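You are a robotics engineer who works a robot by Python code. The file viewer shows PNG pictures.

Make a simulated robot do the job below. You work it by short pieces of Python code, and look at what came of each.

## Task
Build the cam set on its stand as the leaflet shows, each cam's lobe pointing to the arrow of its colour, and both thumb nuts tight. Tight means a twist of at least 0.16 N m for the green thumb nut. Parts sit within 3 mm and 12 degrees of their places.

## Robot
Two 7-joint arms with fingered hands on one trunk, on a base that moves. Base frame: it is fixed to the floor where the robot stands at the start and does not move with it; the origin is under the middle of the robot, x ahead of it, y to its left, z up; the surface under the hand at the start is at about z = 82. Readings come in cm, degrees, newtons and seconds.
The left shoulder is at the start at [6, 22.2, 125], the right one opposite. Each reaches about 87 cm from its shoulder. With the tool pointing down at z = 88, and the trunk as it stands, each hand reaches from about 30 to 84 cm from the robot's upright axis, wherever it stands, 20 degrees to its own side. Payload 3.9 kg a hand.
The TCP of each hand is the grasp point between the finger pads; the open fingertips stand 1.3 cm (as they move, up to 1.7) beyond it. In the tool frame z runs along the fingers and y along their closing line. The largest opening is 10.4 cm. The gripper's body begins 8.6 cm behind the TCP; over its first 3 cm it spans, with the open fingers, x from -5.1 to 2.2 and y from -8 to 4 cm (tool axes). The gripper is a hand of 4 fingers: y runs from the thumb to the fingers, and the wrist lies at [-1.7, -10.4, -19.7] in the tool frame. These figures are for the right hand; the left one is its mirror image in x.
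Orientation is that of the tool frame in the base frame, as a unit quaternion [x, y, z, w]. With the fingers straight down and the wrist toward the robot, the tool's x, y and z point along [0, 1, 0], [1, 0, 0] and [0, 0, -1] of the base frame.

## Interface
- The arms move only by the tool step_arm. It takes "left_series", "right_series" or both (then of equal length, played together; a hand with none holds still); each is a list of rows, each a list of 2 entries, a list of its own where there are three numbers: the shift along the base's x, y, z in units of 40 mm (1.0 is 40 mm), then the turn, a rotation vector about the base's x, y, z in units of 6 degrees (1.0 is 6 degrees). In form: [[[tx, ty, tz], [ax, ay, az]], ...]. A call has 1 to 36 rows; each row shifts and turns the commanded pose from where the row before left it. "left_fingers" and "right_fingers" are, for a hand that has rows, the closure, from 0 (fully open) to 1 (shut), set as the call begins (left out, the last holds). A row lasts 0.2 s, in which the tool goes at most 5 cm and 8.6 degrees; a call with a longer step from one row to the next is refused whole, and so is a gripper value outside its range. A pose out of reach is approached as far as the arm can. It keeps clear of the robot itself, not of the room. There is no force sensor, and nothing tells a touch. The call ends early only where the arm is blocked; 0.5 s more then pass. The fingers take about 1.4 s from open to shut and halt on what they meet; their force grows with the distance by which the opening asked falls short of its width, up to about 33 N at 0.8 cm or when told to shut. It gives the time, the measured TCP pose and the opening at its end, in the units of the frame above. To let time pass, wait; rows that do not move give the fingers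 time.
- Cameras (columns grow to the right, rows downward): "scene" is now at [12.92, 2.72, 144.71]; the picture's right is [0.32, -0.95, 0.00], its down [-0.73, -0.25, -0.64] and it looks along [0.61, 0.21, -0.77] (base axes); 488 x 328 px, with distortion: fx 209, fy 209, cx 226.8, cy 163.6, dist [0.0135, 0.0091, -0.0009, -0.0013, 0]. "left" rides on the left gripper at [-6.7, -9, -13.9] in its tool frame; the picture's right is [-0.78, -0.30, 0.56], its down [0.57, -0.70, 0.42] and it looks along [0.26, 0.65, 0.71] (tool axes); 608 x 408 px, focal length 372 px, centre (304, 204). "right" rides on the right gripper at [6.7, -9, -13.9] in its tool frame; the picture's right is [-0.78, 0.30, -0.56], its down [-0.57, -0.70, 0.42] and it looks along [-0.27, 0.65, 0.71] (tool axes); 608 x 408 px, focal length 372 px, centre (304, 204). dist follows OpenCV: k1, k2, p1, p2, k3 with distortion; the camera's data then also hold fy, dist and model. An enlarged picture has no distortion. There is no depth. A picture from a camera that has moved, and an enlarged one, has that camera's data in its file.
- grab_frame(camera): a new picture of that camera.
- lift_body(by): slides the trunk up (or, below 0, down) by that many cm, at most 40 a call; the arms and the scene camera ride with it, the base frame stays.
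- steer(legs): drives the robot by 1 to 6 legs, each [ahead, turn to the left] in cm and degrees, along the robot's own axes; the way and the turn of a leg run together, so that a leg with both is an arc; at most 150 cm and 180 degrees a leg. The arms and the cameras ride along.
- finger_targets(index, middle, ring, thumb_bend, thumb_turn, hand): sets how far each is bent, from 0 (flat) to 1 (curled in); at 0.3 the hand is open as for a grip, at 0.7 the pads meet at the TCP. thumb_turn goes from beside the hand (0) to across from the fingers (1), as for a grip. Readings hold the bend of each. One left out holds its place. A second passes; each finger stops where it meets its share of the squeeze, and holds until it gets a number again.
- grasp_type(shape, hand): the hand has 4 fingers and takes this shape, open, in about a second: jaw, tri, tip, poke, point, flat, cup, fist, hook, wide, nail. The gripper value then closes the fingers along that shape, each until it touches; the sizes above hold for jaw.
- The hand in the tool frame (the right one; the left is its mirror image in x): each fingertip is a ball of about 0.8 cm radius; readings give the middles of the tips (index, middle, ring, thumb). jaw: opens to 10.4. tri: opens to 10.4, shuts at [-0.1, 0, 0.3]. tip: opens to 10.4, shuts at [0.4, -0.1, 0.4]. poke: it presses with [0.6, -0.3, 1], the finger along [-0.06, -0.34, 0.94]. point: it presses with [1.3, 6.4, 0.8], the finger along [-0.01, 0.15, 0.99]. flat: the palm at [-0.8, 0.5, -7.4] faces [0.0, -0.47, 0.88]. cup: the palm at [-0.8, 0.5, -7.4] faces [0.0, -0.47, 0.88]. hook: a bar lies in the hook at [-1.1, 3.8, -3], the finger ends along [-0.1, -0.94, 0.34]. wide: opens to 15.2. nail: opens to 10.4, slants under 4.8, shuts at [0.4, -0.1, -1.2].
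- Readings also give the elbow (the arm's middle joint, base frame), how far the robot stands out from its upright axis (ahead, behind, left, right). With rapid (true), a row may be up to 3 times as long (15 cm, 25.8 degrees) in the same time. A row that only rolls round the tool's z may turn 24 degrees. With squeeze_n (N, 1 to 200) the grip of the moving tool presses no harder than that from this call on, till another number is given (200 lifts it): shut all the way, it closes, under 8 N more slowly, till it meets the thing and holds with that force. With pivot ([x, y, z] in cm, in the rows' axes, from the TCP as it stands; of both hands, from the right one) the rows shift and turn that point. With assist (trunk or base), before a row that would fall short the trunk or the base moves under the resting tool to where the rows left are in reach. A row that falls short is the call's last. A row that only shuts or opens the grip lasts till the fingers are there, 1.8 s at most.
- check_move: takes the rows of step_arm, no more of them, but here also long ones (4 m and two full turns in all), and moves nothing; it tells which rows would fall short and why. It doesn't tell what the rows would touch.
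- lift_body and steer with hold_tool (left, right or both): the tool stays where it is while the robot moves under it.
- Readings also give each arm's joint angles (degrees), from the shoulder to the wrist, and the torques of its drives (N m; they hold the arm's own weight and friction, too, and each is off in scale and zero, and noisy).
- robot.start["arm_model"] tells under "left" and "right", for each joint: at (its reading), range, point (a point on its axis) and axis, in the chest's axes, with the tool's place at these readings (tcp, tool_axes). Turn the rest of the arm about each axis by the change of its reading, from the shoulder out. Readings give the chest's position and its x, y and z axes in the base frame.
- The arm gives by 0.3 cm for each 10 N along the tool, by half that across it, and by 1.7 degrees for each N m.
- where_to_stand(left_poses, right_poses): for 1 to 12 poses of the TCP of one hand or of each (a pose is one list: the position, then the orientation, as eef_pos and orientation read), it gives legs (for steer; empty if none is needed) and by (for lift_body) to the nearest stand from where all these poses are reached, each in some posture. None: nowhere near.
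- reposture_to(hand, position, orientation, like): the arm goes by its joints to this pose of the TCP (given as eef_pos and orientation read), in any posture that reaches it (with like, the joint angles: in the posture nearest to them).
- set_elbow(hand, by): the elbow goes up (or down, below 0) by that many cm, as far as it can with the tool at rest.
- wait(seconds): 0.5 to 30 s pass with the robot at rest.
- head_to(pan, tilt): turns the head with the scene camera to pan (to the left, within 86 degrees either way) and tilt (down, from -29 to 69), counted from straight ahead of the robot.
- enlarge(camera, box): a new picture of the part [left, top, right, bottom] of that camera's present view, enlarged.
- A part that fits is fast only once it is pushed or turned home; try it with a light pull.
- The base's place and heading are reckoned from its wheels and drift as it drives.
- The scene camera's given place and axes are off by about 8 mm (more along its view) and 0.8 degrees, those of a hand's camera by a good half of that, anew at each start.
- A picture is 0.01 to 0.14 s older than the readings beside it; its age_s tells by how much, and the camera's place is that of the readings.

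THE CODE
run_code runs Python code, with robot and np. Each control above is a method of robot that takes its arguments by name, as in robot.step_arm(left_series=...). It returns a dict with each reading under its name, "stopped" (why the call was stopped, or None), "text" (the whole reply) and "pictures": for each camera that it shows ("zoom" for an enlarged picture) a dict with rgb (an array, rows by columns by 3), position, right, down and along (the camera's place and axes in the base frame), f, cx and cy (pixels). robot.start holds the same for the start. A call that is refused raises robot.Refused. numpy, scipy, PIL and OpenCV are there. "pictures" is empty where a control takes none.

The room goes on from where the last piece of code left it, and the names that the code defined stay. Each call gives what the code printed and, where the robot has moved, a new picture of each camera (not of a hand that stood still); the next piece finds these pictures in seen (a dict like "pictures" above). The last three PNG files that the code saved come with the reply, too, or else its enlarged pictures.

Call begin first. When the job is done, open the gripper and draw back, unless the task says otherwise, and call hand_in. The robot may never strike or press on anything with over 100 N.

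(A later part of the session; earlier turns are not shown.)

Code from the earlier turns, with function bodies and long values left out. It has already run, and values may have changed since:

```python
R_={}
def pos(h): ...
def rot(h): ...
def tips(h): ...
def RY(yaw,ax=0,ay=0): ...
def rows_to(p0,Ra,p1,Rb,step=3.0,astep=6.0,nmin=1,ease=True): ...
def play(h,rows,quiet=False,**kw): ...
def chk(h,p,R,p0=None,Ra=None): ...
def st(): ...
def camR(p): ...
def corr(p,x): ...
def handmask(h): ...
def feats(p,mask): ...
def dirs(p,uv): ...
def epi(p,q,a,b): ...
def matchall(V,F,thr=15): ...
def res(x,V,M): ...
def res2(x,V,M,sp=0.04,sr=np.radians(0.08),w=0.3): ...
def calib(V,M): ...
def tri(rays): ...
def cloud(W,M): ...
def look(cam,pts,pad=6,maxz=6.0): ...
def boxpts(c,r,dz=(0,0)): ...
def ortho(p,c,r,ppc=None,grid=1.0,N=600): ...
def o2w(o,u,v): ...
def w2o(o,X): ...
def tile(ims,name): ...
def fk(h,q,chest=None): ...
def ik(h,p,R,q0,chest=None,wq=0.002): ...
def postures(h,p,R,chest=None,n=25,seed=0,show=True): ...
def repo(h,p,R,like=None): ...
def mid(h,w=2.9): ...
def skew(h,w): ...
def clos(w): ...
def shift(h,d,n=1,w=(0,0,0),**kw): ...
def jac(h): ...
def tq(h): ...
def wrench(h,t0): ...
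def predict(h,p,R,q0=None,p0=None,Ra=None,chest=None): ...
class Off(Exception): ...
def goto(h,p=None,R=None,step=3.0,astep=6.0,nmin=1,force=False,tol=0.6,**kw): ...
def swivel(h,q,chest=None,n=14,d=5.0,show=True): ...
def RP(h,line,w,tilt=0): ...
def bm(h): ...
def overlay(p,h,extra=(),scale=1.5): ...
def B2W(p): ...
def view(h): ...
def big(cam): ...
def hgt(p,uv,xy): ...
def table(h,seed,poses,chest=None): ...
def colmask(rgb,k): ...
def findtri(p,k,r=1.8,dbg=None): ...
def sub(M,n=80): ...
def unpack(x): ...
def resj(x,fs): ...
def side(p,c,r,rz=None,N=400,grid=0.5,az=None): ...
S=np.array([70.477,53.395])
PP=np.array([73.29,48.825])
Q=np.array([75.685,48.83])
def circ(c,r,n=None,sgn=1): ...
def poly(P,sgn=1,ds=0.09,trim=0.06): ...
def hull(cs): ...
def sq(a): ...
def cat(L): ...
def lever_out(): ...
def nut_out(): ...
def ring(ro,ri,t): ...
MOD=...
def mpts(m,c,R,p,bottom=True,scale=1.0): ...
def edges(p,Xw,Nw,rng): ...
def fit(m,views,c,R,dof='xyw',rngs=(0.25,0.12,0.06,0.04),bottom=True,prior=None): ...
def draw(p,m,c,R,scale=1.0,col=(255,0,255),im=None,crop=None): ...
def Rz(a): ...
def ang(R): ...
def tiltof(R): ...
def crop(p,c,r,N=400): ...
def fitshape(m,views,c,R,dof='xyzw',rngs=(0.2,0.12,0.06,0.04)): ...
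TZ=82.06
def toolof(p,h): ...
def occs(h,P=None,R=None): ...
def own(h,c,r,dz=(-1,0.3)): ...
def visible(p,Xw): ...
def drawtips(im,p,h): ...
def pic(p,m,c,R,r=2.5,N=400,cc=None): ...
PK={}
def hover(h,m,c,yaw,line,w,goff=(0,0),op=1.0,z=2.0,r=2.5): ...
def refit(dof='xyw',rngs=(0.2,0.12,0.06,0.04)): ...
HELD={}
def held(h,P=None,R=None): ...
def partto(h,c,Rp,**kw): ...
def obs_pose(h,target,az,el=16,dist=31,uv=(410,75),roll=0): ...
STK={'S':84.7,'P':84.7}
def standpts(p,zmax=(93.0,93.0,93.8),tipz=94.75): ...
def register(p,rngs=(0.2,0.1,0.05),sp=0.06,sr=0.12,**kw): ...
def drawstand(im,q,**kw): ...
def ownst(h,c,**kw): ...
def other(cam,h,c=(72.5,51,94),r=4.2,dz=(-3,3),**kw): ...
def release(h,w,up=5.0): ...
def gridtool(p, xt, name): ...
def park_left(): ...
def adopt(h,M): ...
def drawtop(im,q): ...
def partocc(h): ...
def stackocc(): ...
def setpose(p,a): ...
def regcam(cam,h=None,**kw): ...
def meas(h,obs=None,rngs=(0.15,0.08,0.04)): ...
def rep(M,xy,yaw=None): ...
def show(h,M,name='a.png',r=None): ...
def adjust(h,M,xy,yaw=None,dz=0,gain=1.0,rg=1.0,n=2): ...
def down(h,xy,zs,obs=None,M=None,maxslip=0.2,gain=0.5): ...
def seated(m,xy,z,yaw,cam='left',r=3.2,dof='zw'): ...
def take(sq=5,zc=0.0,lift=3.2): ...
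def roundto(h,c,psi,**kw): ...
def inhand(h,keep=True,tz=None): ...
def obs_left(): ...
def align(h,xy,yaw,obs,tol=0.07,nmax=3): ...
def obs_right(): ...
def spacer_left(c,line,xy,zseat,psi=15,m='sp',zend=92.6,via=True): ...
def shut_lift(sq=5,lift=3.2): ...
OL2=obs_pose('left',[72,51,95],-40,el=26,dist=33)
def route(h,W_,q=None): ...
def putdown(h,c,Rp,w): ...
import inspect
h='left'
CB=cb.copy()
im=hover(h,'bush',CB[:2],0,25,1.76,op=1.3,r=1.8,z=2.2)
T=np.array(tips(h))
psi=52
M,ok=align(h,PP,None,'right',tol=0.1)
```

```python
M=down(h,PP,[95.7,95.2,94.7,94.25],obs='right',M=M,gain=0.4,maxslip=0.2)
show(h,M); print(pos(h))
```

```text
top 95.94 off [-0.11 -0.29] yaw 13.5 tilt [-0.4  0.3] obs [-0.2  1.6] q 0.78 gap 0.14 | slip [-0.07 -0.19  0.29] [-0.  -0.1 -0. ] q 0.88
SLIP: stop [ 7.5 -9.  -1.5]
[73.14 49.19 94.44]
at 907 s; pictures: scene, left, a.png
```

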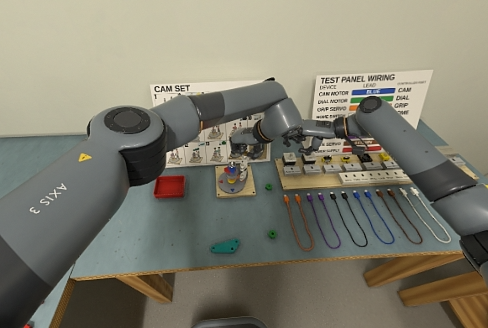

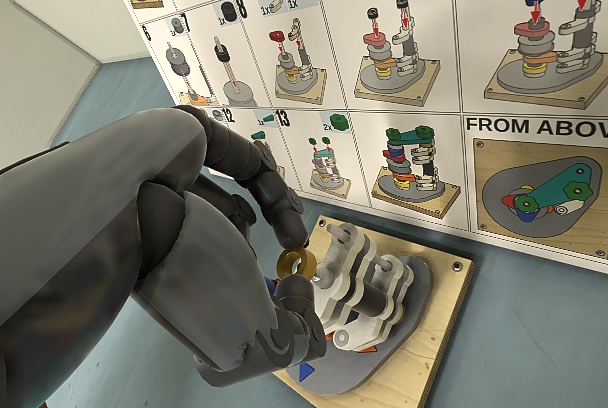

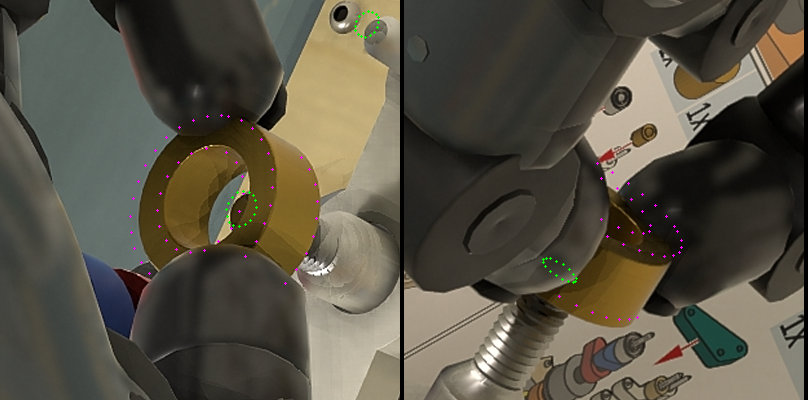

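```python
M=meas(h,None); rep(M,PP); print(M['a']['reg'], M['c1'], M['ca'])
ims=[drawtop(draw(q,'bush',M['c1'],M['R']),q) for q in [crop(M['V'][0],M['c'],1.6,500)]]
ims.append(look('scene',boxpts([*PP,95],2.5))['rgb'])
tile(ims,'a.png')
```

```text
top 95.65 off [-0.05 -0.09] yaw 13.5 tilt [-0.4  0.2]  | slip [-0.01  0.01  0.01] [ 0.  -0.1 -0. ] q 0.90
shift [-0.  0.] n 37 q 0.89 [73.24359001 48.80625791 95.56332323] [73.25150195 48.72181924 95.64324467]
at 907 s; pictures: a.png
```

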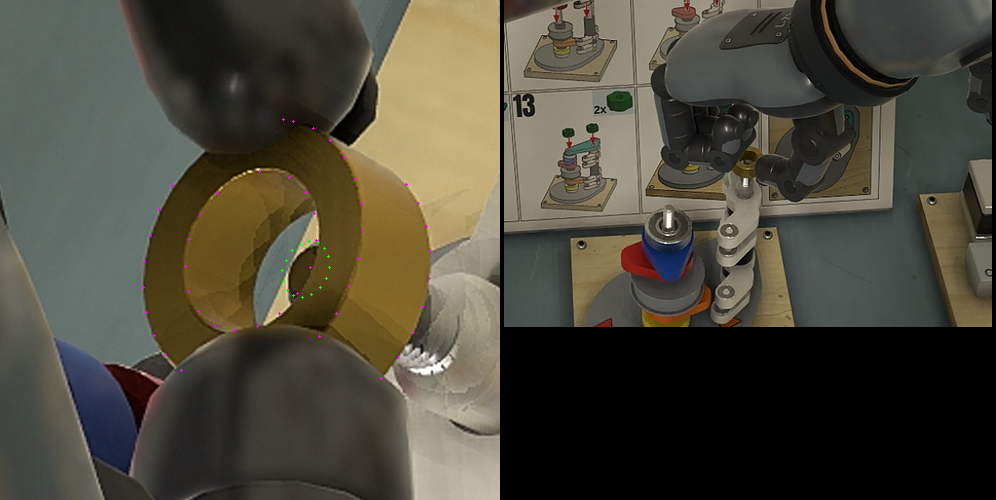

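```python
M=down(h,PP,[95.2,94.7,94.25],obs=None,M=M,gain=0.4,maxslip=0.2)
ims=[drawtop(draw(q,'bush',M['c1'],M['R']),q) for q in [crop(M['V'][0],M['c'],1.6,400)]]
ims.append(crop(look('right',boxpts([*PP,94],2.5)),np.r_[PP,94],2.5,400)['rgb'])
tile(ims,'a.png'); print(pos(h),M['c1'])
```

```text
top 95.35 off [ 0.03 -0.09] yaw 13.6 tilt [-0.6  0.1]  | slip [-0.01  0.01  0.01] [ 0.1 -0.3  0. ] q 0.89
top 94.64 off [-0.01  0.02] yaw 13.6 tilt [-0.3  0.3]  | slip [-0.01  0.    0.  ] [-0.1 -0.1 -0. ] q 0.91
top 94.32 off [-0.04 -0.07] yaw 13.6 tilt [-0.8  0. ]  | slip [-0.    0.01  0.01] [ 0.2 -0.5  0. ] q 0.89
[73.12 49.13 93.11] [73.25070292 48.85888867 94.20707411]
at 910 s; pictures: scene, left, a.png
```

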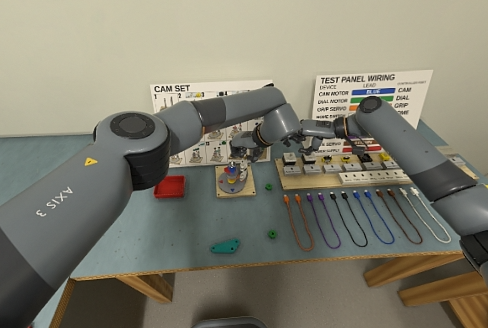

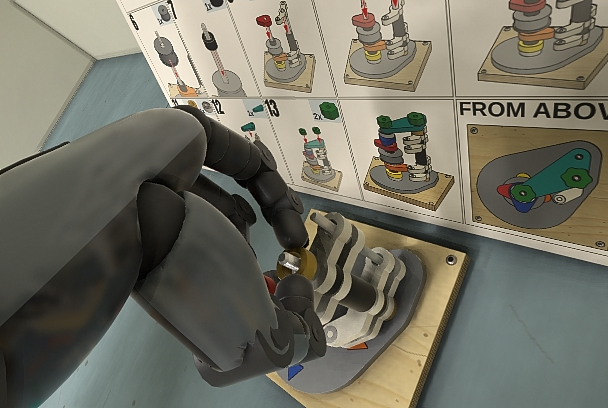

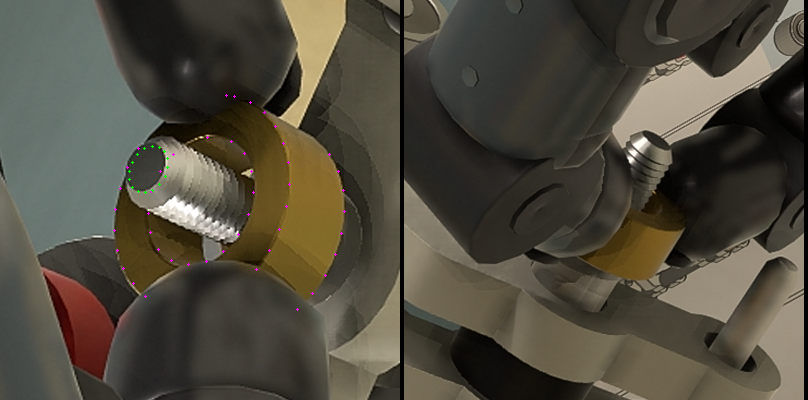

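```python
M=down(h,PP,[93.9],obs=None,M=M,gain=0.5,maxslip=0.2)
release(h,2.3); STK['P']=93.5
tile(seated('bush',PP,93.5,0,cam='right'),'c.png')
```

```text
top 93.83 off [-0.02 -0.05] yaw 13.6 tilt [-2.3  0.5]  | slip [-0.01 -0.   -0.  ] [-0.2 -2.  -0. ] q 0.87
bush top z 93.46 (expected 93.50) yaw 0.0 q 0.49
at 914 s; pictures: scene, left, c.png
```

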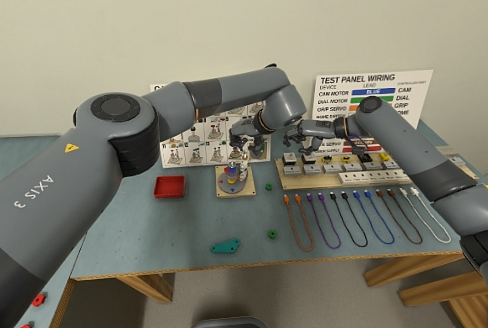

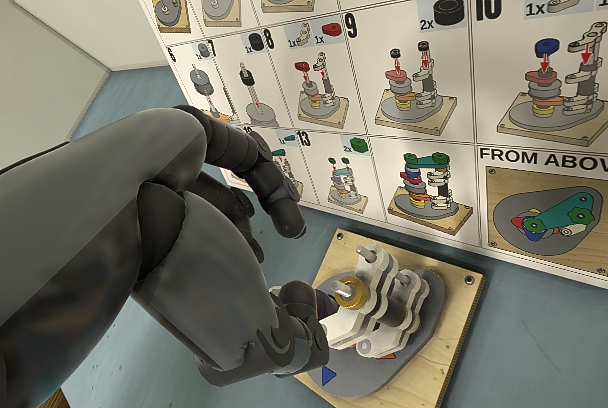

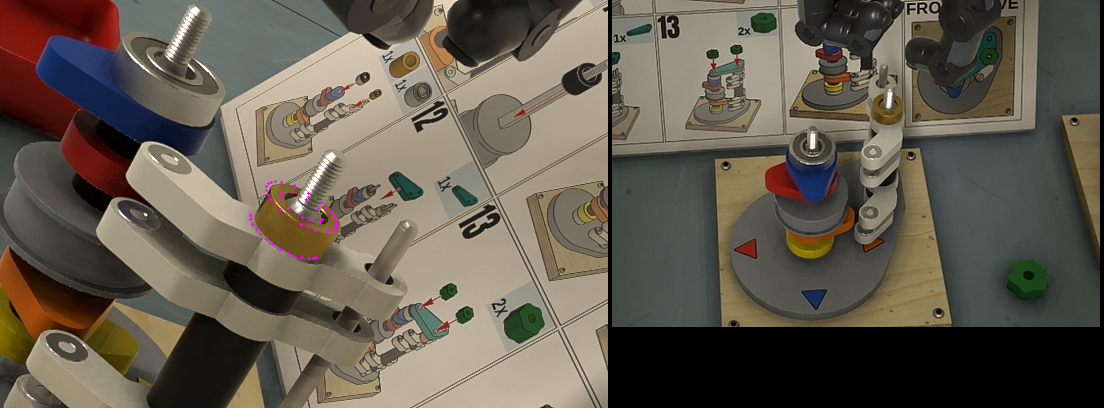

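```python
m=MOD['plate']; print(m.keys(), m['out'][0].shape, m['holes'][0].shape, m['t'])
Xo=m['out'][0][:,:2]
from scipy.spatial import ConvexHull
hv=Xo[ConvexHull(Xo).vertices]; x,y=hv.T; cr=x*np.roll(y,-1)-np.roll(x,-1)*y; A=cr.sum()/2; com=np.array([((x+np.roll(x,-1))*cr).sum(),((y+np.roll(y,-1))*cr).sum()])/(6*A); print(A,com)
print(PP-S,Q[:2]-S)
route('left',[([63,64,100],40),([52,58,95],20),([48.1,56.8,85],14),([48.1,56.8,81.6],14)])
```

```text
dict_keys(['out', 'holes', 't']) (227, 2) (68, 2) 0.78
21.238043500255614 [ 2.47552231 -2.7378159 ]
[ 2.813 -4.57 ] [ 5.208 -4.565]
[63, 64, 100] 40 [  91.   47.  -88.  106. -117.   93.  -61.] mg 20 ez 127 0.0
[52, 58, 95] 20 [  89.   37.  -93.  120. -126.   92.  -54.] mg 23 ez 129 0.0
[48.1, 56.8, 85] 14 [  81.   26. -103.  116. -140.   88.  -49.] mg 24 ez 123 0.0
[48.1, 56.8, 81.6] 14 [  78.   23. -105.  111. -143.   86.  -48.] mg 21 ez 121 0.0
at 914 s; pictures: none, as the robot has not moved
```

```python
GO=np.array([2.40,-2.80])
m=MOD['plate']; MOD['plc']=dict(out=(m['out'][0]-GO,m['out'][1]),holes=(m['holes'][0]-GO,m['holes'][1]),t=m['t'])
h='left'
goto(h,pos(h)+[0,0,2]); goto(h,[63,62,101],RY(35)); goto(h,[51,58,95],RY(18))
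c=np.array([47.8,60.4])+Rz(-36.3).apply([*GO,0])[:2]
im=hover(h,'plc',c,-36.3,-36.3+40.2,2.95,op=1.4,r=4.8,z=2.5)
p=PK['p']; c,R,mm=fitshape('plc',[p],PK['c'],PK['Rp'],dof='xyw')
tile([pic(p,'plc',PK['c'],PK['Rp'],5.2,700)],'a.png')
```

```text
part [47.92 56.71 82.84] yaw -36.2 q 0.63 n 270 err [-0.03 -0.29] open 4.33
c [47.897 56.701 82.84 ] yaw -36.3 t 0.768 dOut -0.027 dHole -0.001 bottom 82.072 q 0.96
at 921 s; pictures: scene, left, a.png
```

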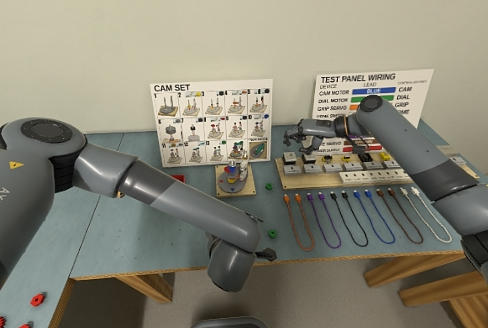

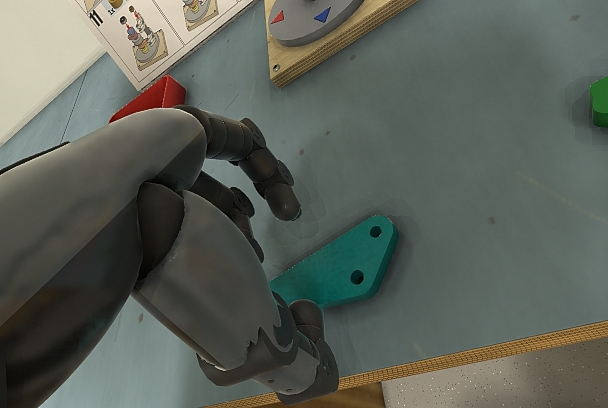

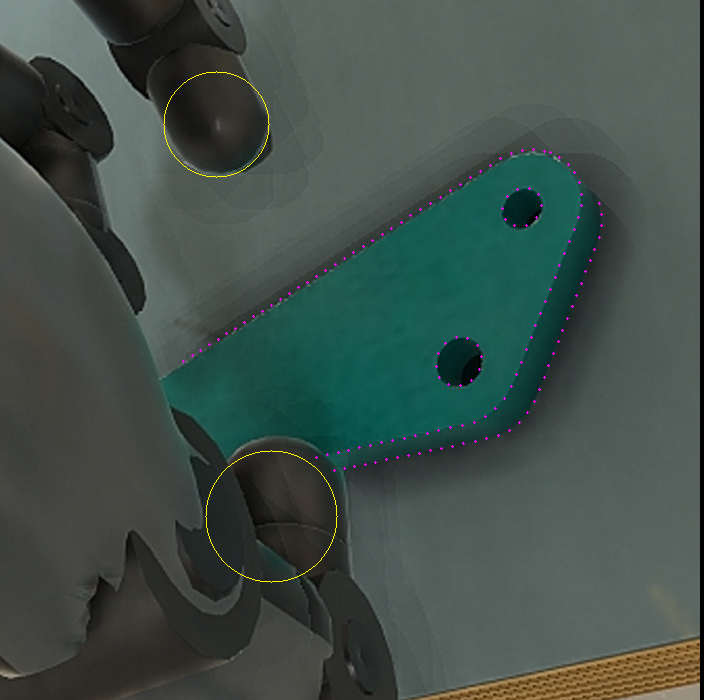

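```python
MOD['plc']=mm
im=hover(h,'plc',c[:2],ang(R),ang(R)+40.2,2.9,op=1.4,r=4.8,z=2.2)
tile([im]+take(sq=5,zc=-0.04),'b.png'); print(R_['left_grip_width'])
```

```text
part [47.85 56.76 82.83] yaw -36.3 q 0.95 n 267 err [0.11 0.05] open 4.33
err [ 0.   -0.04] z 82.12 82.15
err [-0.07  0.  ] z 81.67 81.63 w 4.35
err [-0.07  0.  ] z 81.65 81.61 w 4.31
shut: w 2.53 part [47.79 56.58 82.83] yaw -38.3 q 0.89 err [-0.02  0.01]
in hand: w 2.53 t [-0.45 -0.08 -1.29] moved [ 0.06  0.08 -0.11] depth 0.03 turned [0.9 0.1 0.8] q 0.92
2.53
at 928 s; pictures: scene, left, b.png
```

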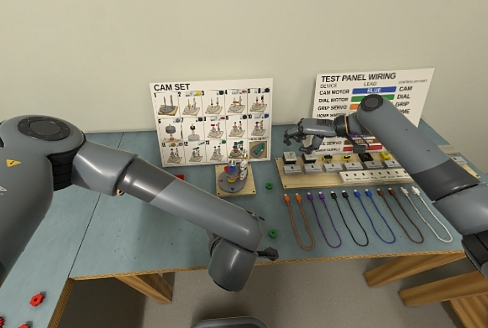

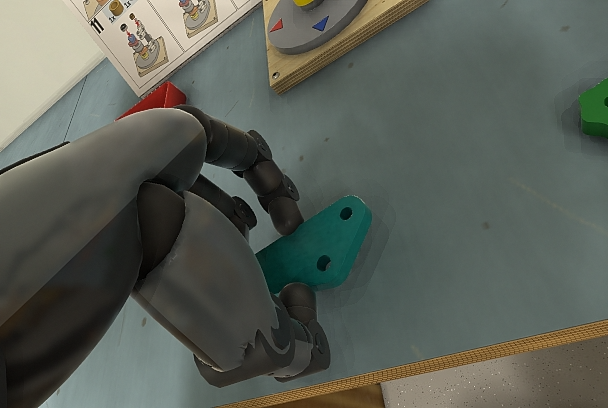

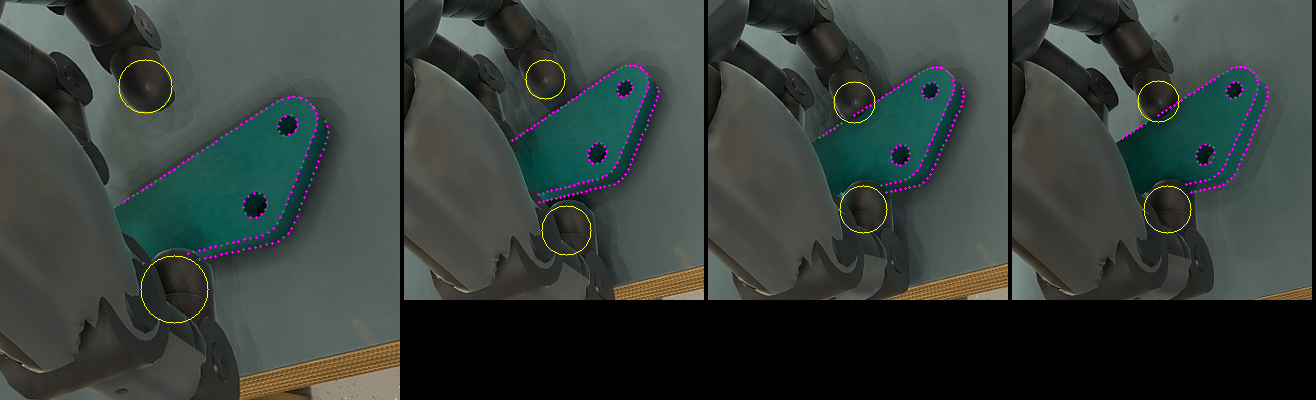

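```python
TP=S+GO
shift(h,[2,0,13],7)
partto(h,[60,58,101],Rz(-12),step=2.0,astep=4)
partto(h,[*TP,94.95+0.78+2.2],Rz(0),step=2.0,astep=4)
partto(h,[*TP,94.95+0.78+0.6],Rz(0),step=.5)
M=meas(h,'right'); rep(M,TP); show(h,M); print(R_['left_grip_width'],ang(rot(h)),M['a']['reg'],M['b']['reg'])
b=regcam('scene',h); ps=setpose(look('scene',boxpts([*TP,95],4.6)),b); print(b['reg'])
tile([drawtop(draw(q,'plc',M['c'],M['R']),q) for q in [crop(ps,M['c'],5,600)]],'c.png')
```

```text
top 96.45 off [-0.14  0.02] yaw 0.5 tilt [-1.2  0.3] obs [-2.5  0.5] q 0.60 gap 0.03 | slip [-0.01 -0.1   0.07] [ 0.1 -1.   0.5] q 0.90
2.51 141.21635497915025 shift [0.02 0.03] n 44 q 0.91 shift [0.04 0.15] n 77 q 0.75
shift [0.03 0.14] n 94 q 0.53
at 935 s; pictures: scene, left, a.png, c.png
```

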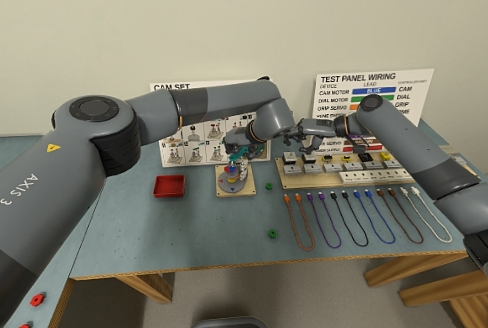

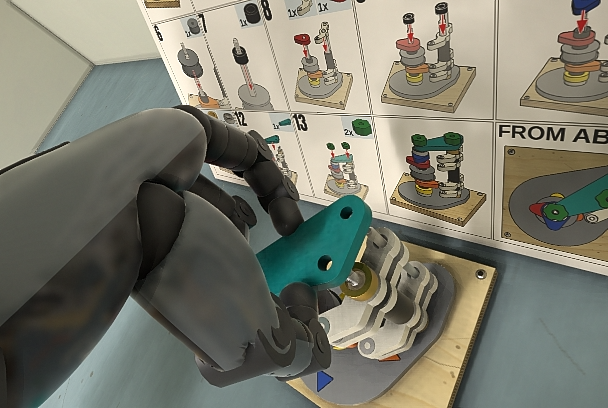

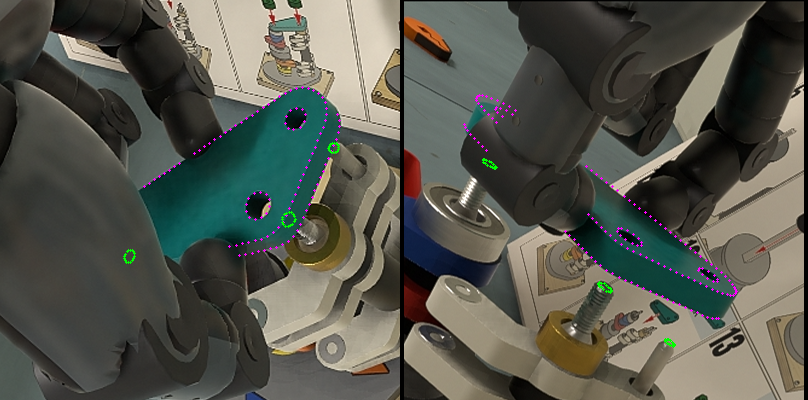

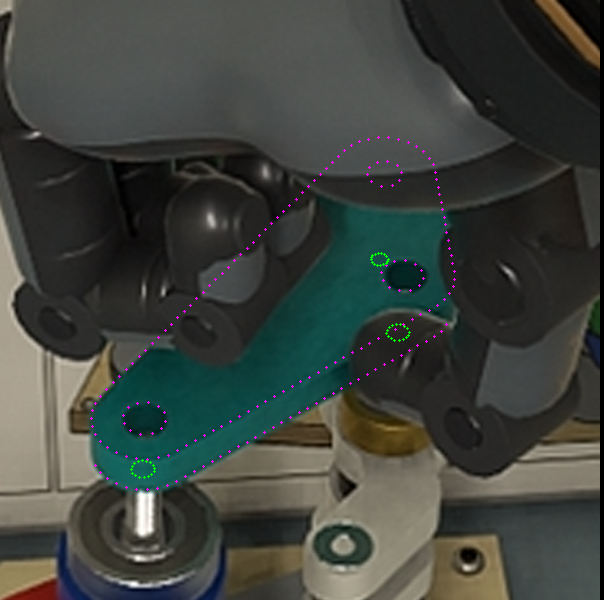

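```python
def meas3(h,obs):
    M=meas(h,obs); m=HELD[h]['m']
    b=regcam('scene',h); ps=setpose(look('scene',boxpts(M['c'],HELD[h]['r'])),b); ps['occ']=occs(h)
    c,R,q,n=fit(m,M['V']+[ps],M['c'],M['R'],'xyzuvw',rngs=(0.1,0.06,0.04))
    M['c3']=c; M['R3']=R; M['ps']=ps; M['q3']=q; return M
def holes(c,R):
    return np.array([(c+R.apply([*(np.array(X[:2])-TP),-0.77]))-np.r_[X[:2],0] for X in (S,PP,Q)])
def rep3(M):
    rep(M,TP); print('  joint: top %.2f'%M['c3'][2],(M['c3'][:2]-TP).round(2),'yaw %.1f'%ang(M['R3']),tiltof(M['R3']).round(1),'q %.2f'%M['q3'],'holes',holes(M['c3'],M['R3']).round(2).tolist())
M=meas3(h,'right'); rep3(M); adopt(h,M)
adjust(h,M,TP,0,dz=-0.3,gain=0.7,rg=0.8)
M=meas3(h,'right'); rep3(M)
```

```text
top 96.44 off [-0.13  0.02] yaw 0.4 tilt [-1.3  0.3] obs [-2.5  0.5] q 0.64 gap 0.01 | slip [ 0.   -0.1   0.07] [ 0.1 -1.1  0.5] q 0.90
  joint: top 96.40 [-0.11  0.01] yaw 0.2 [-2.2  0.6] q 0.74 holes [[-0.08, -0.0, 95.51], [-0.07, 0.0, 95.67], [-0.07, 0.01, 95.76]]
top 96.05 off [-0.03  0.  ] yaw 0.4 tilt [-0.2 -0.3] obs [-0.9  0. ] q 0.69 gap 0.06 | slip [-0.02  0.    0.01] [-0.1 -0.3 -0.1] q 0.88
  joint: top 96.02 [ 0.01 -0.01] yaw -0.1 [-1.   0.1] q 0.80 holes [[0.03, -0.0, 95.2], [0.02, -0.01, 95.26], [0.02, -0.02, 95.3]]
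at 936 s; pictures: scene, left, 2547_zoom.png, 2549_zoom.png, 2551_zoom.png
```

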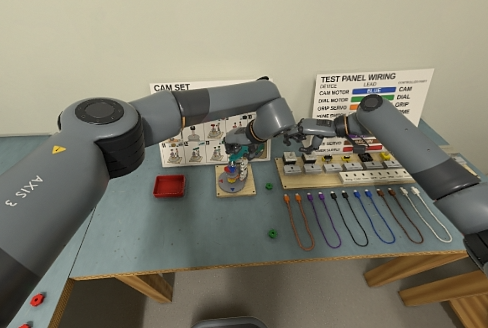

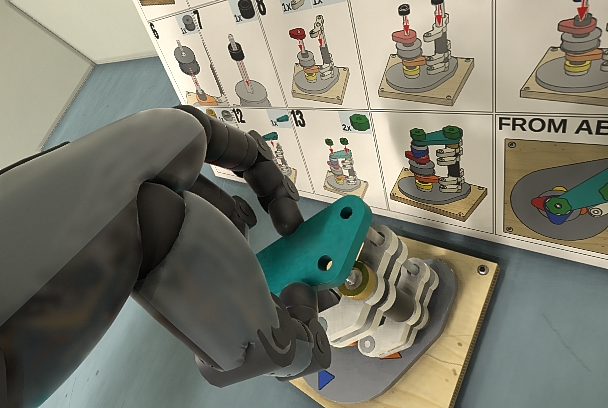

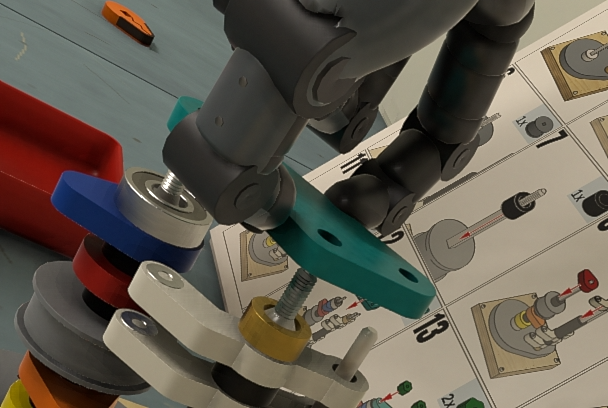

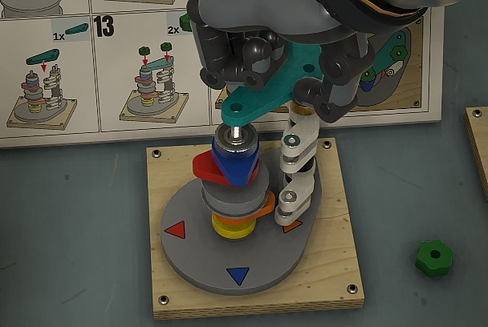

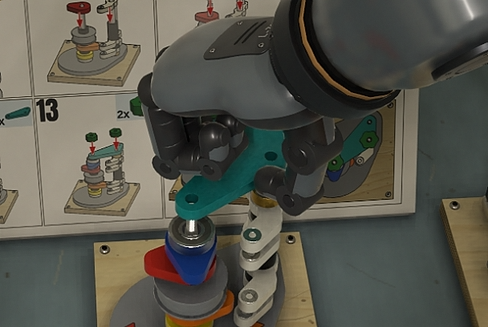

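```python
def down3(h,xy,zs,M,gain=0.4,maxslip=0.2):
    for z in zs:
        c=(M['c3']*2+M['c'])/3
        d=np.r_[(xy-c[:2])*gain,z-c[2]]
        shift(h,d,max(2,int(np.ceil(abs(d[2])/0.2))))
        M=meas3(h,'right'); rep3(M)
        if M['slip'][2]>maxslip or np.abs(M['turn']).max()>3.5: print('SLIP: stop'); break
    return M
def show3(M,name='a.png'):
    tile([drawtop(draw(q,'plc',M['c3'],M['R3']),q) for q in [crop(v,M['c3'],4.8,450) for v in M['V']+[M['ps']]]],name)
M=down3(h,TP,[95.8,95.55,95.3],M); show3(M)
```

```text
top 95.85 off [0.03 0.07] yaw 0.6 tilt [ 0.2 -0.3] obs [-1.  -0.1] q 0.60 gap 0.09 | slip [-0.03  0.14 -0.13] [-0.1  0.   0. ] q 0.91
  joint: top 95.85 [ 0.08 -0.02] yaw 0.3 [-1.   0.1] q 0.72 holes [[0.09, -0.03, 95.03], [0.11, -0.02, 95.08], [0.11, -0.01, 95.13]]
top 95.58 off [-0.02  0.1 ] yaw 0.5 tilt [ 0.3 -0.6] obs [-0.8 -0.4] q 0.62 gap 0.08 | slip [-0.03  0.08 -0.07] [ 0.2  0.2 -0. ] q 0.90
  joint: top 95.56 [0.03 0.03] yaw 0.3 [-0.8 -0.2] q 0.77 holes [[0.02, 0.03, 94.77], [0.05, 0.04, 94.79], [0.04, 0.05, 94.82]]
top 95.27 off [0.03 0.09] yaw 0.8 tilt [ 1.  -1.1] obs [-0.3 -0.9] q 0.61 gap 0.07 | slip [-0.03  0.09 -0.08] [0.7 0.9 0.3] q 0.89
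  joint: top 95.28 [0.07 0.  ] yaw 0.5 [-0.2 -0.7] q 0.73 holes [[0.05, -0.01, 94.54], [0.09, 0.02, 94.49], [0.09, 0.04, 94.5]]
at 938 s; pictures: scene, left, a.png
```

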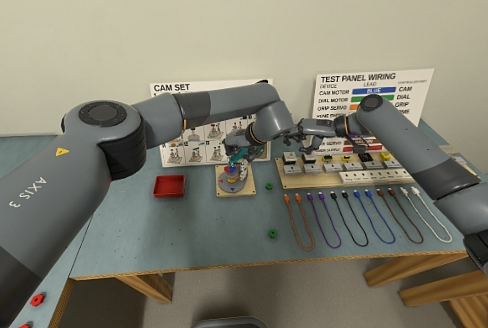

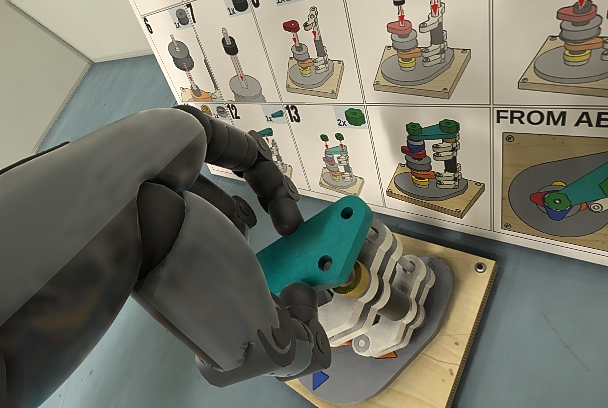

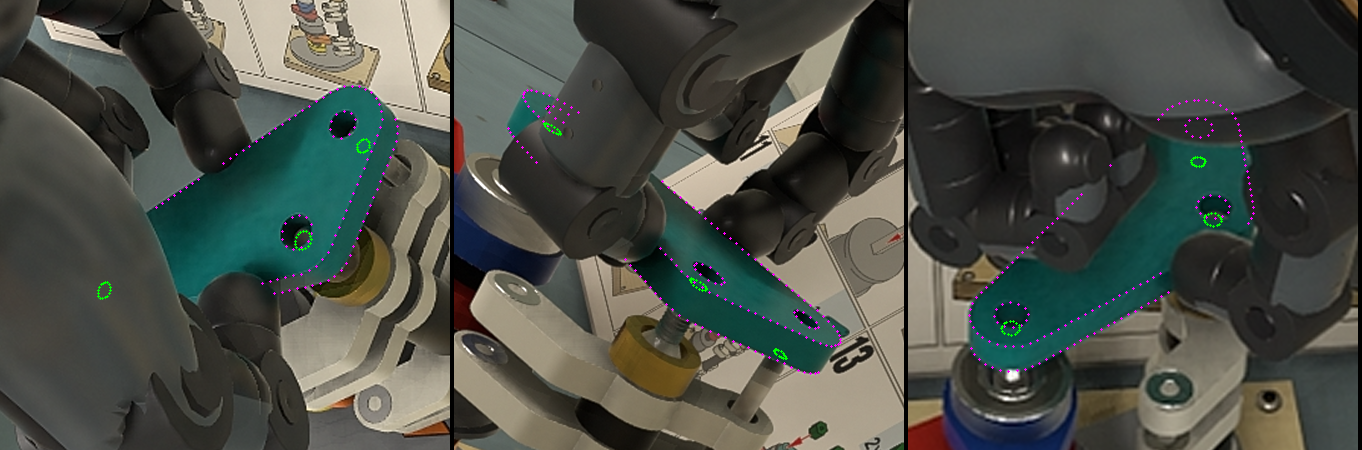

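```python
M=down3(h,TP,[95.0,94.7,94.45],M); show3(M)
```

```text
top 95.01 off [0.02 0.05] yaw 0.4 tilt [ 0.1 -0.6] obs [-0.8 -0.4] q 0.66 gap 0.03 | slip [-0.01  0.08 -0.09] [ 0.2 -0.1 -0.2] q 0.91
  joint: top 95.00 [ 0.04 -0.01] yaw 0.3 [-0.7 -0.3] q 0.76 holes [[0.03, -0.02, 94.22], [0.06, 0.0, 94.23], [0.06, 0.02, 94.26]]
top 94.74 off [-0.04 -0.03] yaw 0.2 tilt [-1.5  0.4] obs [-1.8  0.7] q 0.77 gap 0.01 | slip [ 0.01  0.01 -0.04] [-0.8 -1.6 -0.3] q 0.85
  joint: top 94.73 [-0.03 -0.04] yaw 0.2 [-1.8  0.7] q 0.75 holes [[-0.02, -0.05, 93.85], [-0.01, -0.05, 94.0], [-0.01, -0.04, 94.07]]
top 94.50 off [-0.04  0.06] yaw 0.2 tilt [-0.9 -0. ] obs [-1.4  0.2] q 0.69 gap 0.07 | slip [ 0.04  0.01 -0.07] [-0.4 -1.  -0.3] q 0.85
  joint: top 94.46 [-0.01  0.08] yaw 0.2 [-1.2  0.1] q 0.64 holes [[0.0, 0.07, 93.64], [0.02, 0.08, 93.7], [0.02, 0.08, 93.75]]
at 940 s; pictures: scene, left, a.png
```

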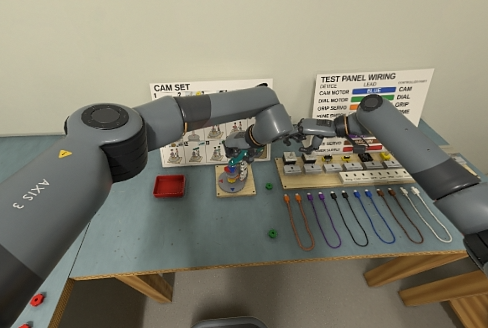

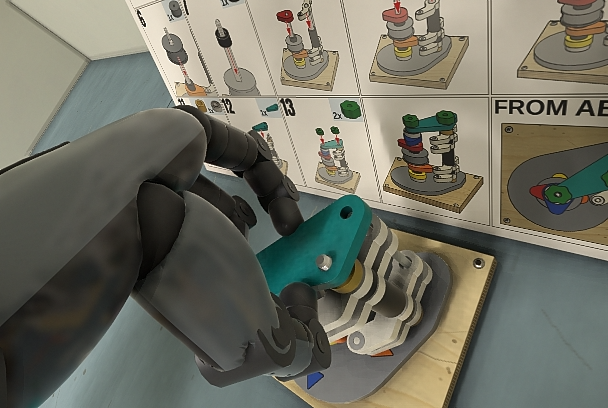

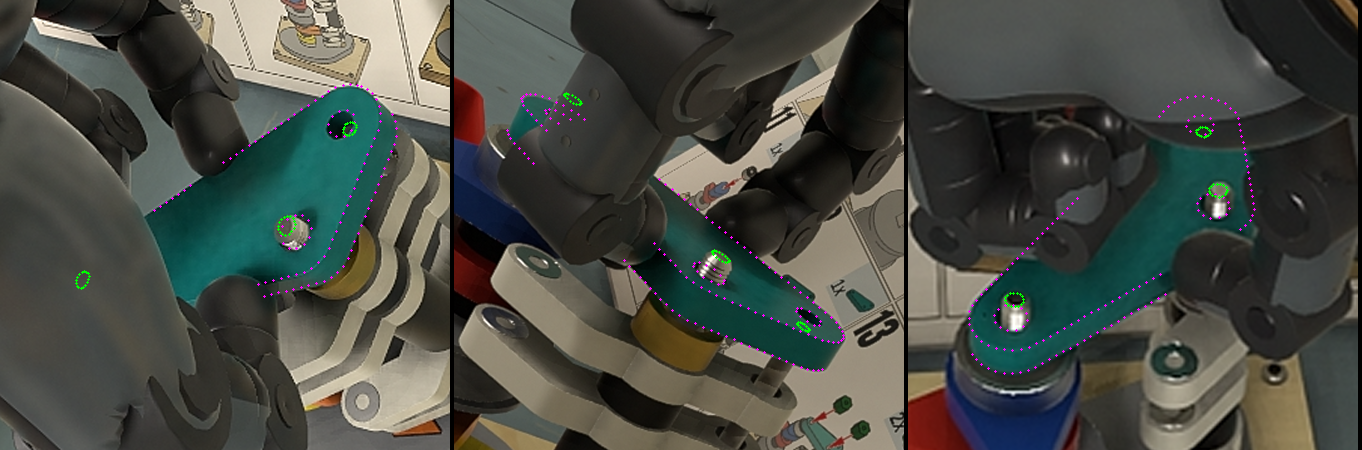

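```python
release(h,4.0)
STK['S']=94.3; STK['P']=94.3
ims=seated('plc',TP,94.3,0,cam='right',r=4.6,dof='zuv'); tile(ims,'c.png')
b=regcam('left'); p=setpose(look('left',boxpts([*TP,94.3],4.6)),b); p['occ']=occs('left')
c,R,q,n=fit('plc',[p],[*TP,94.3],Rz(0),'zuvw',rngs=(0.12,0.06,0.04)); print(c,tiltof(R),ang(R),q)
```

```text
plc top z 94.27 (expected 94.30) yaw -0.1 q 0.86
[72.877      50.595      94.28462358] [4.65444673 1.08356748] 0.8476652213076995 0.5709677419354838
at 944 s; pictures: scene, left, c.png
```

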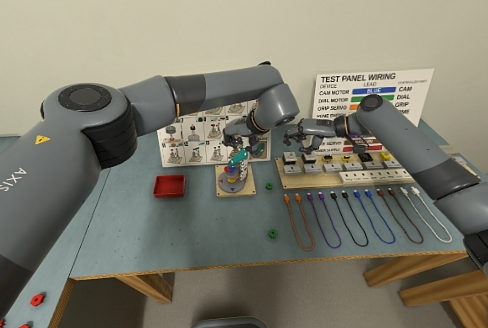

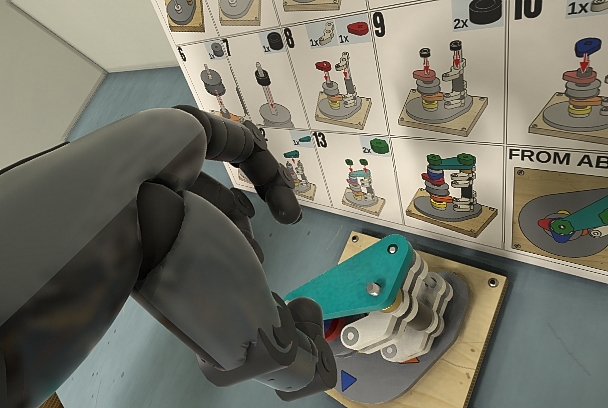

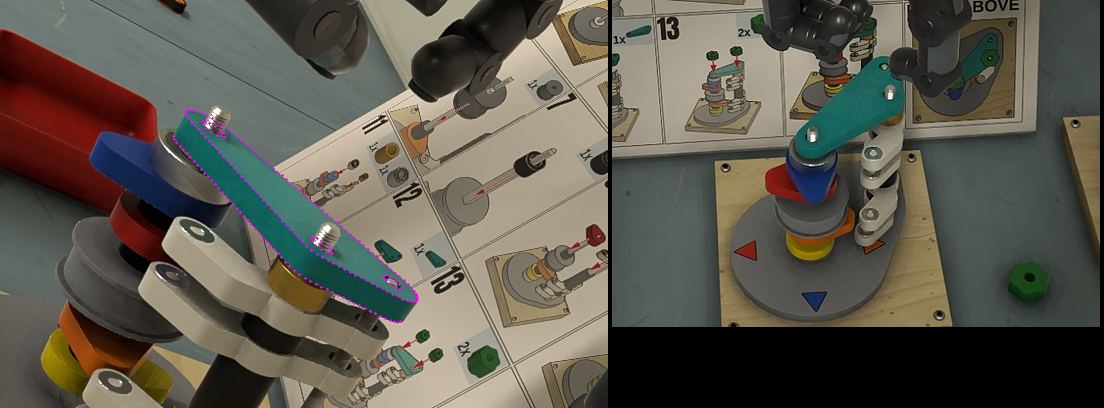

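```python
goto('left',pos('left')+[0,0,2]); goto('left',[63,66,103],RY(10)); goto('left',[63,70,103],RY(-5)); goto('left',*OL2)
goto('right',[68,36,104],RY(65,0,-5)); goto('right',[68,44,103],RY(70))
for nm,xy in (('S',S),('P',PP)):
    for sgn in (1,-1):
        q=np.array(R_['right_joint angles'])
        for yaw in range(70,70+sgn*161,sgn*20):
            R=RY(yaw); P=np.r_[xy,94.0]-R.apply(mid('right'))
            q,mg,ez,e=predict('right',P,R,q0=q); print(nm,yaw,q.round(0),'mg',round(mg),'ez',round(ez),round(e,2))
            if e>0.5: break
print([ (j['range']) for j in robot.start['arm_model']['right']['joints']] if 'joints' in robot.start['arm_model']['right'] else robot.start['arm_model']['right'].keys())
```

```text
S 70 [ 45.  43. -48.  99.  73. -61. -18.] mg 34 ez 112 0.0
S 90 [ 51.  39. -47.  89.  88. -69. -44.] mg 46 ez 113 0.0
S 110 [ 57.  34. -48.  77.  96. -81. -66.] mg 34 ez 114 0.0
S 130 [ 63.  27. -50.  64. 100. -93. -86.] mg 22 ez 115 0.0
S 150 [  69.   20.  -53.   51.  100. -103. -106.] mg 12 ez 117 0.0
S 170 [  75.   12.  -58.   40.   96. -111. -127.] mg 4 ez 118 0.0
S 190 [  78.    7.  -63.   34.   92. -116. -146.] mg -1 ez 120 0.0
S 210 [  77.    8.  -68.   42.   87. -118. -160.] mg -3 ez 120 0.0
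S 230 [  77.   11.  -73.   54.   83. -119. -172.] mg -4 ez 120 0.0
S 70 [ 45.  43. -48.  99.  73. -61. -18.] mg 34 ez 112 0.0
S 50 [ 41.  43. -49. 106.  54. -60.  10.] mg 38 ez 111 0.0
S 30 [ 38.  40. -50. 109.  35. -66.  35.] mg 35 ez 109 0.0
S 10 [ 36.  35. -51. 109.  21. -77.  55.] mg 35 ez 107 0.0
S -10 [ 37.  28. -52. 105.  12. -90.  72.] mg 25 ez 106 0.0
S -30 [  39.   21.  -52.   99.    6. -103.   87.] mg 12 ez 105 0.0
S -50 [  41.   13.  -50.   90.    3. -114.  101.] mg 1 ez 105 0.0
S -70 [  44.    5.  -46.   79.    2. -122.  115.] mg -7 ez 105 0.0
S -90 [  47.   -3.  -39.   67.    2. -128.  130.] mg -13 ez 106 0.0
P 70 [ 46.  44. -45.  93.  79. -63. -27.] mg 36 ez 113 0.0
P 90 [ 52.  40. -45.  81.  91. -73. -52.] mg 42 ez 113 0.0
P 110 [ 58.  34. -46.  68.  98. -85. -74.] mg 30 ez 114 0.0
P 130 [ 65.  26. -48.  53.  99. -97. -95.] mg 18 ez 116 0.0
P 150 [  73.   17.  -52.   35.   97. -107. -118.] mg 8 ez 118 0.01
P 170 [  76.   12.  -56.   30.   92. -113. -136.] mg 2 ez 121 0.62
P 70 [ 46.  44. -45.  93.  79. -63. -27.] mg 36 ez 113 0.0
P 50 [ 42.  46. -46. 101.  61. -58.   1.] mg 43 ez 112 0.0
P 30 [ 38.  44. -47. 105.  41. -62.  28.] mg 39 ez 110 0.0
P 10 [ 37.  40. -48. 106.  26. -72.  50.] mg 38 ez 108 0.0
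P -10 [ 37.  34. -49. 104.  16. -85.  69.] mg 30 ez 107 0.0
P -30 [ 39.  26. -49.  98.  10. -98.  84.] mg 17 ez 106 0.0
P -50 [  41.   19.  -48.   90.    6. -109.   98.] mg 6 ez 106 0.0
P -70 [  45.   11.  -45.   79.    5. -119.  112.] mg -4 ez 106 0.0
P -90 [  49.    4.  -39.   66.    5. -125.  127.] mg -10 ez 107 0.0
dict_keys(['at', 'range', 'point', 'axis', 'slides', 'tcp', 'tool_axes'])
at 952 s; pictures: scene, right, left
```

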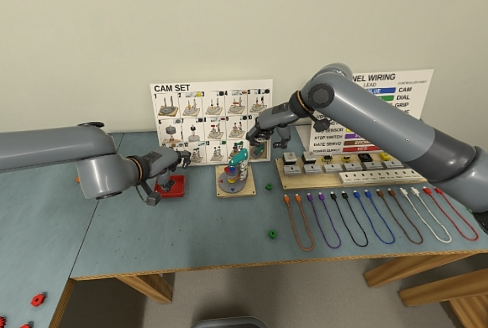

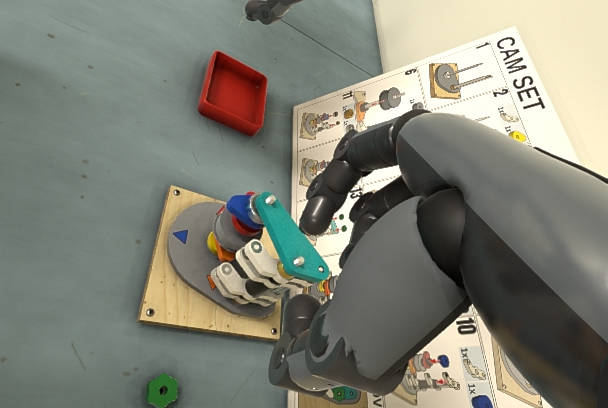

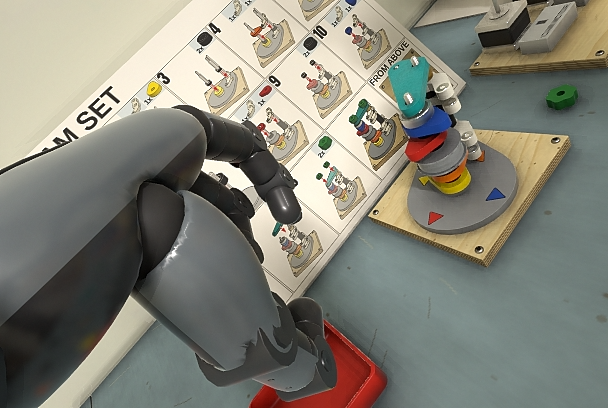

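```python
h='right'
for yw in (40,70,100):
    route(h,[([54,43,96],yw),([50.8,42.8,87],yw),([50.8,42.8,81.6],yw)])
goto(h,[54,43,96],RY(70)); goto(h,[50.8,42.8,87],RY(70))
def nutfit(p,c,dof='xyw'):
    return max((fit('nut',[p],c,Rz(y),dof,rngs=(0.4,0.25,0.12,0.06,0.04)) for y in (0,15,30,45)),key=lambda r:r[2]*r[3])
print(MOD['nut']['t'])
p=own(h,[50.8,42.8,83],2.2); c,R,q,n=nutfit(p,[50.8,42.8,TZ+MOD['nut']['t']]); print(c,ang(R),q)
c,R,mm=fitshape('nut',[p],c,R,dof='xyw')
tile([pic(p,'nut',c,R,2.0,600),pic(p,mm,c,R,2.0,600)],'a.png')
```

```text
[54, 43, 96] 40 [  7.  74. -34. 146.  42. -56.  29.] mg -2 ez 116 0.0
[50.8, 42.8, 87] 40 [ -3.  67. -43. 139.  24. -48.  28.] mg -1 ez 112 0.0
[50.8, 42.8, 81.6] 40 [ -4.  62. -47. 131.  18. -43.  26.] mg 9 ez 109 0.0
[54, 43, 96] 70 [ 14.  75. -30. 139.  77. -54. -14.] mg 5 ez 116 0.0
[50.8, 42.8, 87] 70 [  5.  71. -39. 136.  62. -46. -17.] mg 5 ez 114 0.0
[50.8, 42.8, 81.6] 70 [  5.  65. -45. 128.  58. -43. -21.] mg 12 ez 111 0.0
[54, 43, 96] 100 [ 24.  68. -32. 128.  98. -70. -49.] mg 16 ez 116 0.0
[50.8, 42.8, 87] 100 [ 16.  66. -39. 127.  88. -62. -54.] mg 15 ez 113 0.0
[50.8, 42.8, 81.6] 100 [ 15.  61. -44. 120.  83. -60. -58.] mg 20 ez 111 0.0
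1.0
[50.97650476 42.62191674 83.06      ] -18.530051214004487 0.9642857142857143
c [50.969 42.621 83.06 ] yaw -18.6 t 0.996 dOut -0.006 dHole 0.001 bottom 82.064 q 0.89
at 955 s; pictures: scene, right, a.png
```

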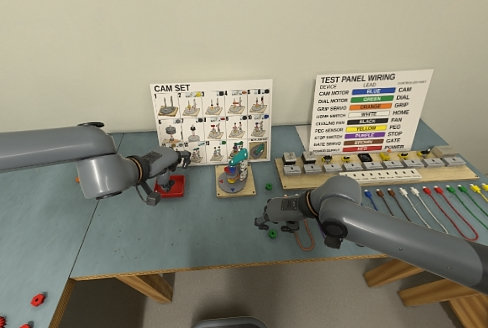

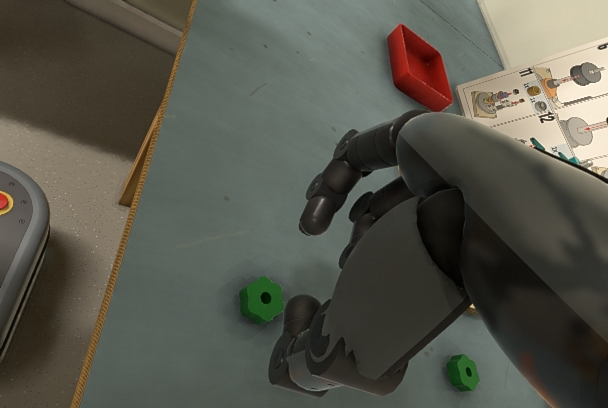

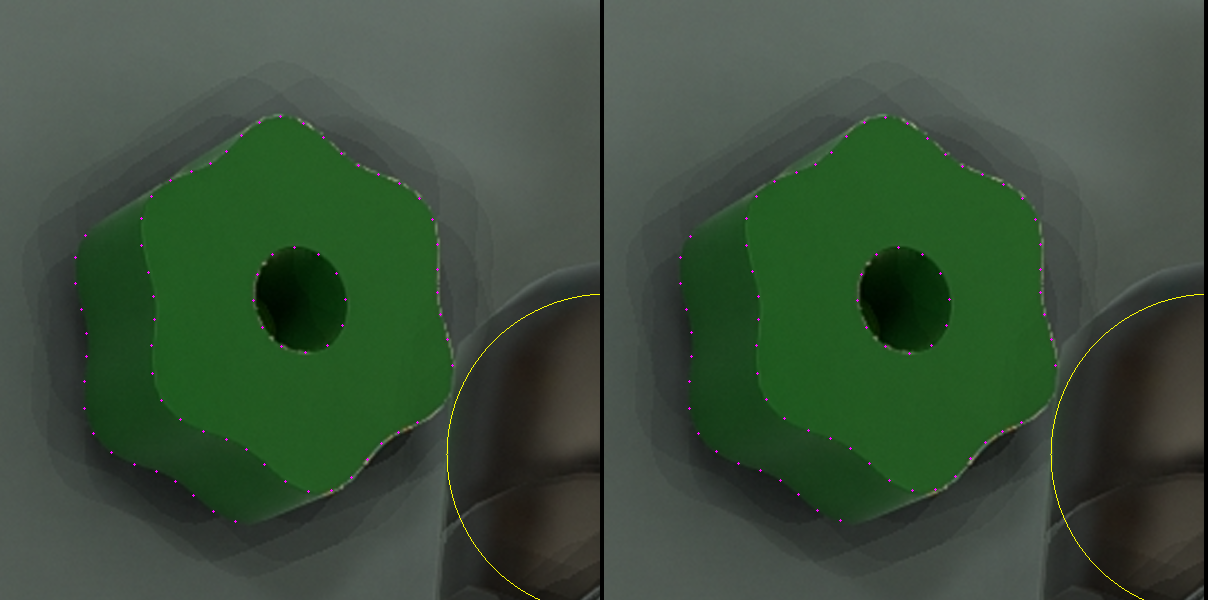

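```python
im=hover(h,'nut',c[:2],ang(R),ang(R)+150,2.15,op=1.4,r=2.0,z=2.3)
assert np.linalg.norm(PK['e'][:2])<0.6
tile([im]+take(sq=5,zc=-0.04),'b.png'); print(R_['right_grip_width'],tips(h))
```

```text
part [50.75 42.79 83.06] yaw -17.9 q 0.92 n 148 err [-0.3 -0. ] open 3.61
err [-0.12  0.11] z 82.17 82.14
err [-0.01  0.1 ] z 81.6 81.62 w 3.62
shut: w 2.02 part [50.84 42.83 83.06] yaw -12.2 q 0.97 err [0.01 0.19]
in hand: w 2.02 t [ 0.37  0.11 -1.45] moved [ 0.01  0.11 -0.11] depth -0.04 turned [-0.8 -0.  -0.1] q 0.95
2.02 [[ 0.94  1.59 -1.19]
 [-1.11 -0.28 -5.58]
 [-2.93 -0.53 -6.29]
 [-0.03 -1.9  -1.34]]
at 964 s; pictures: scene, right, b.png
```

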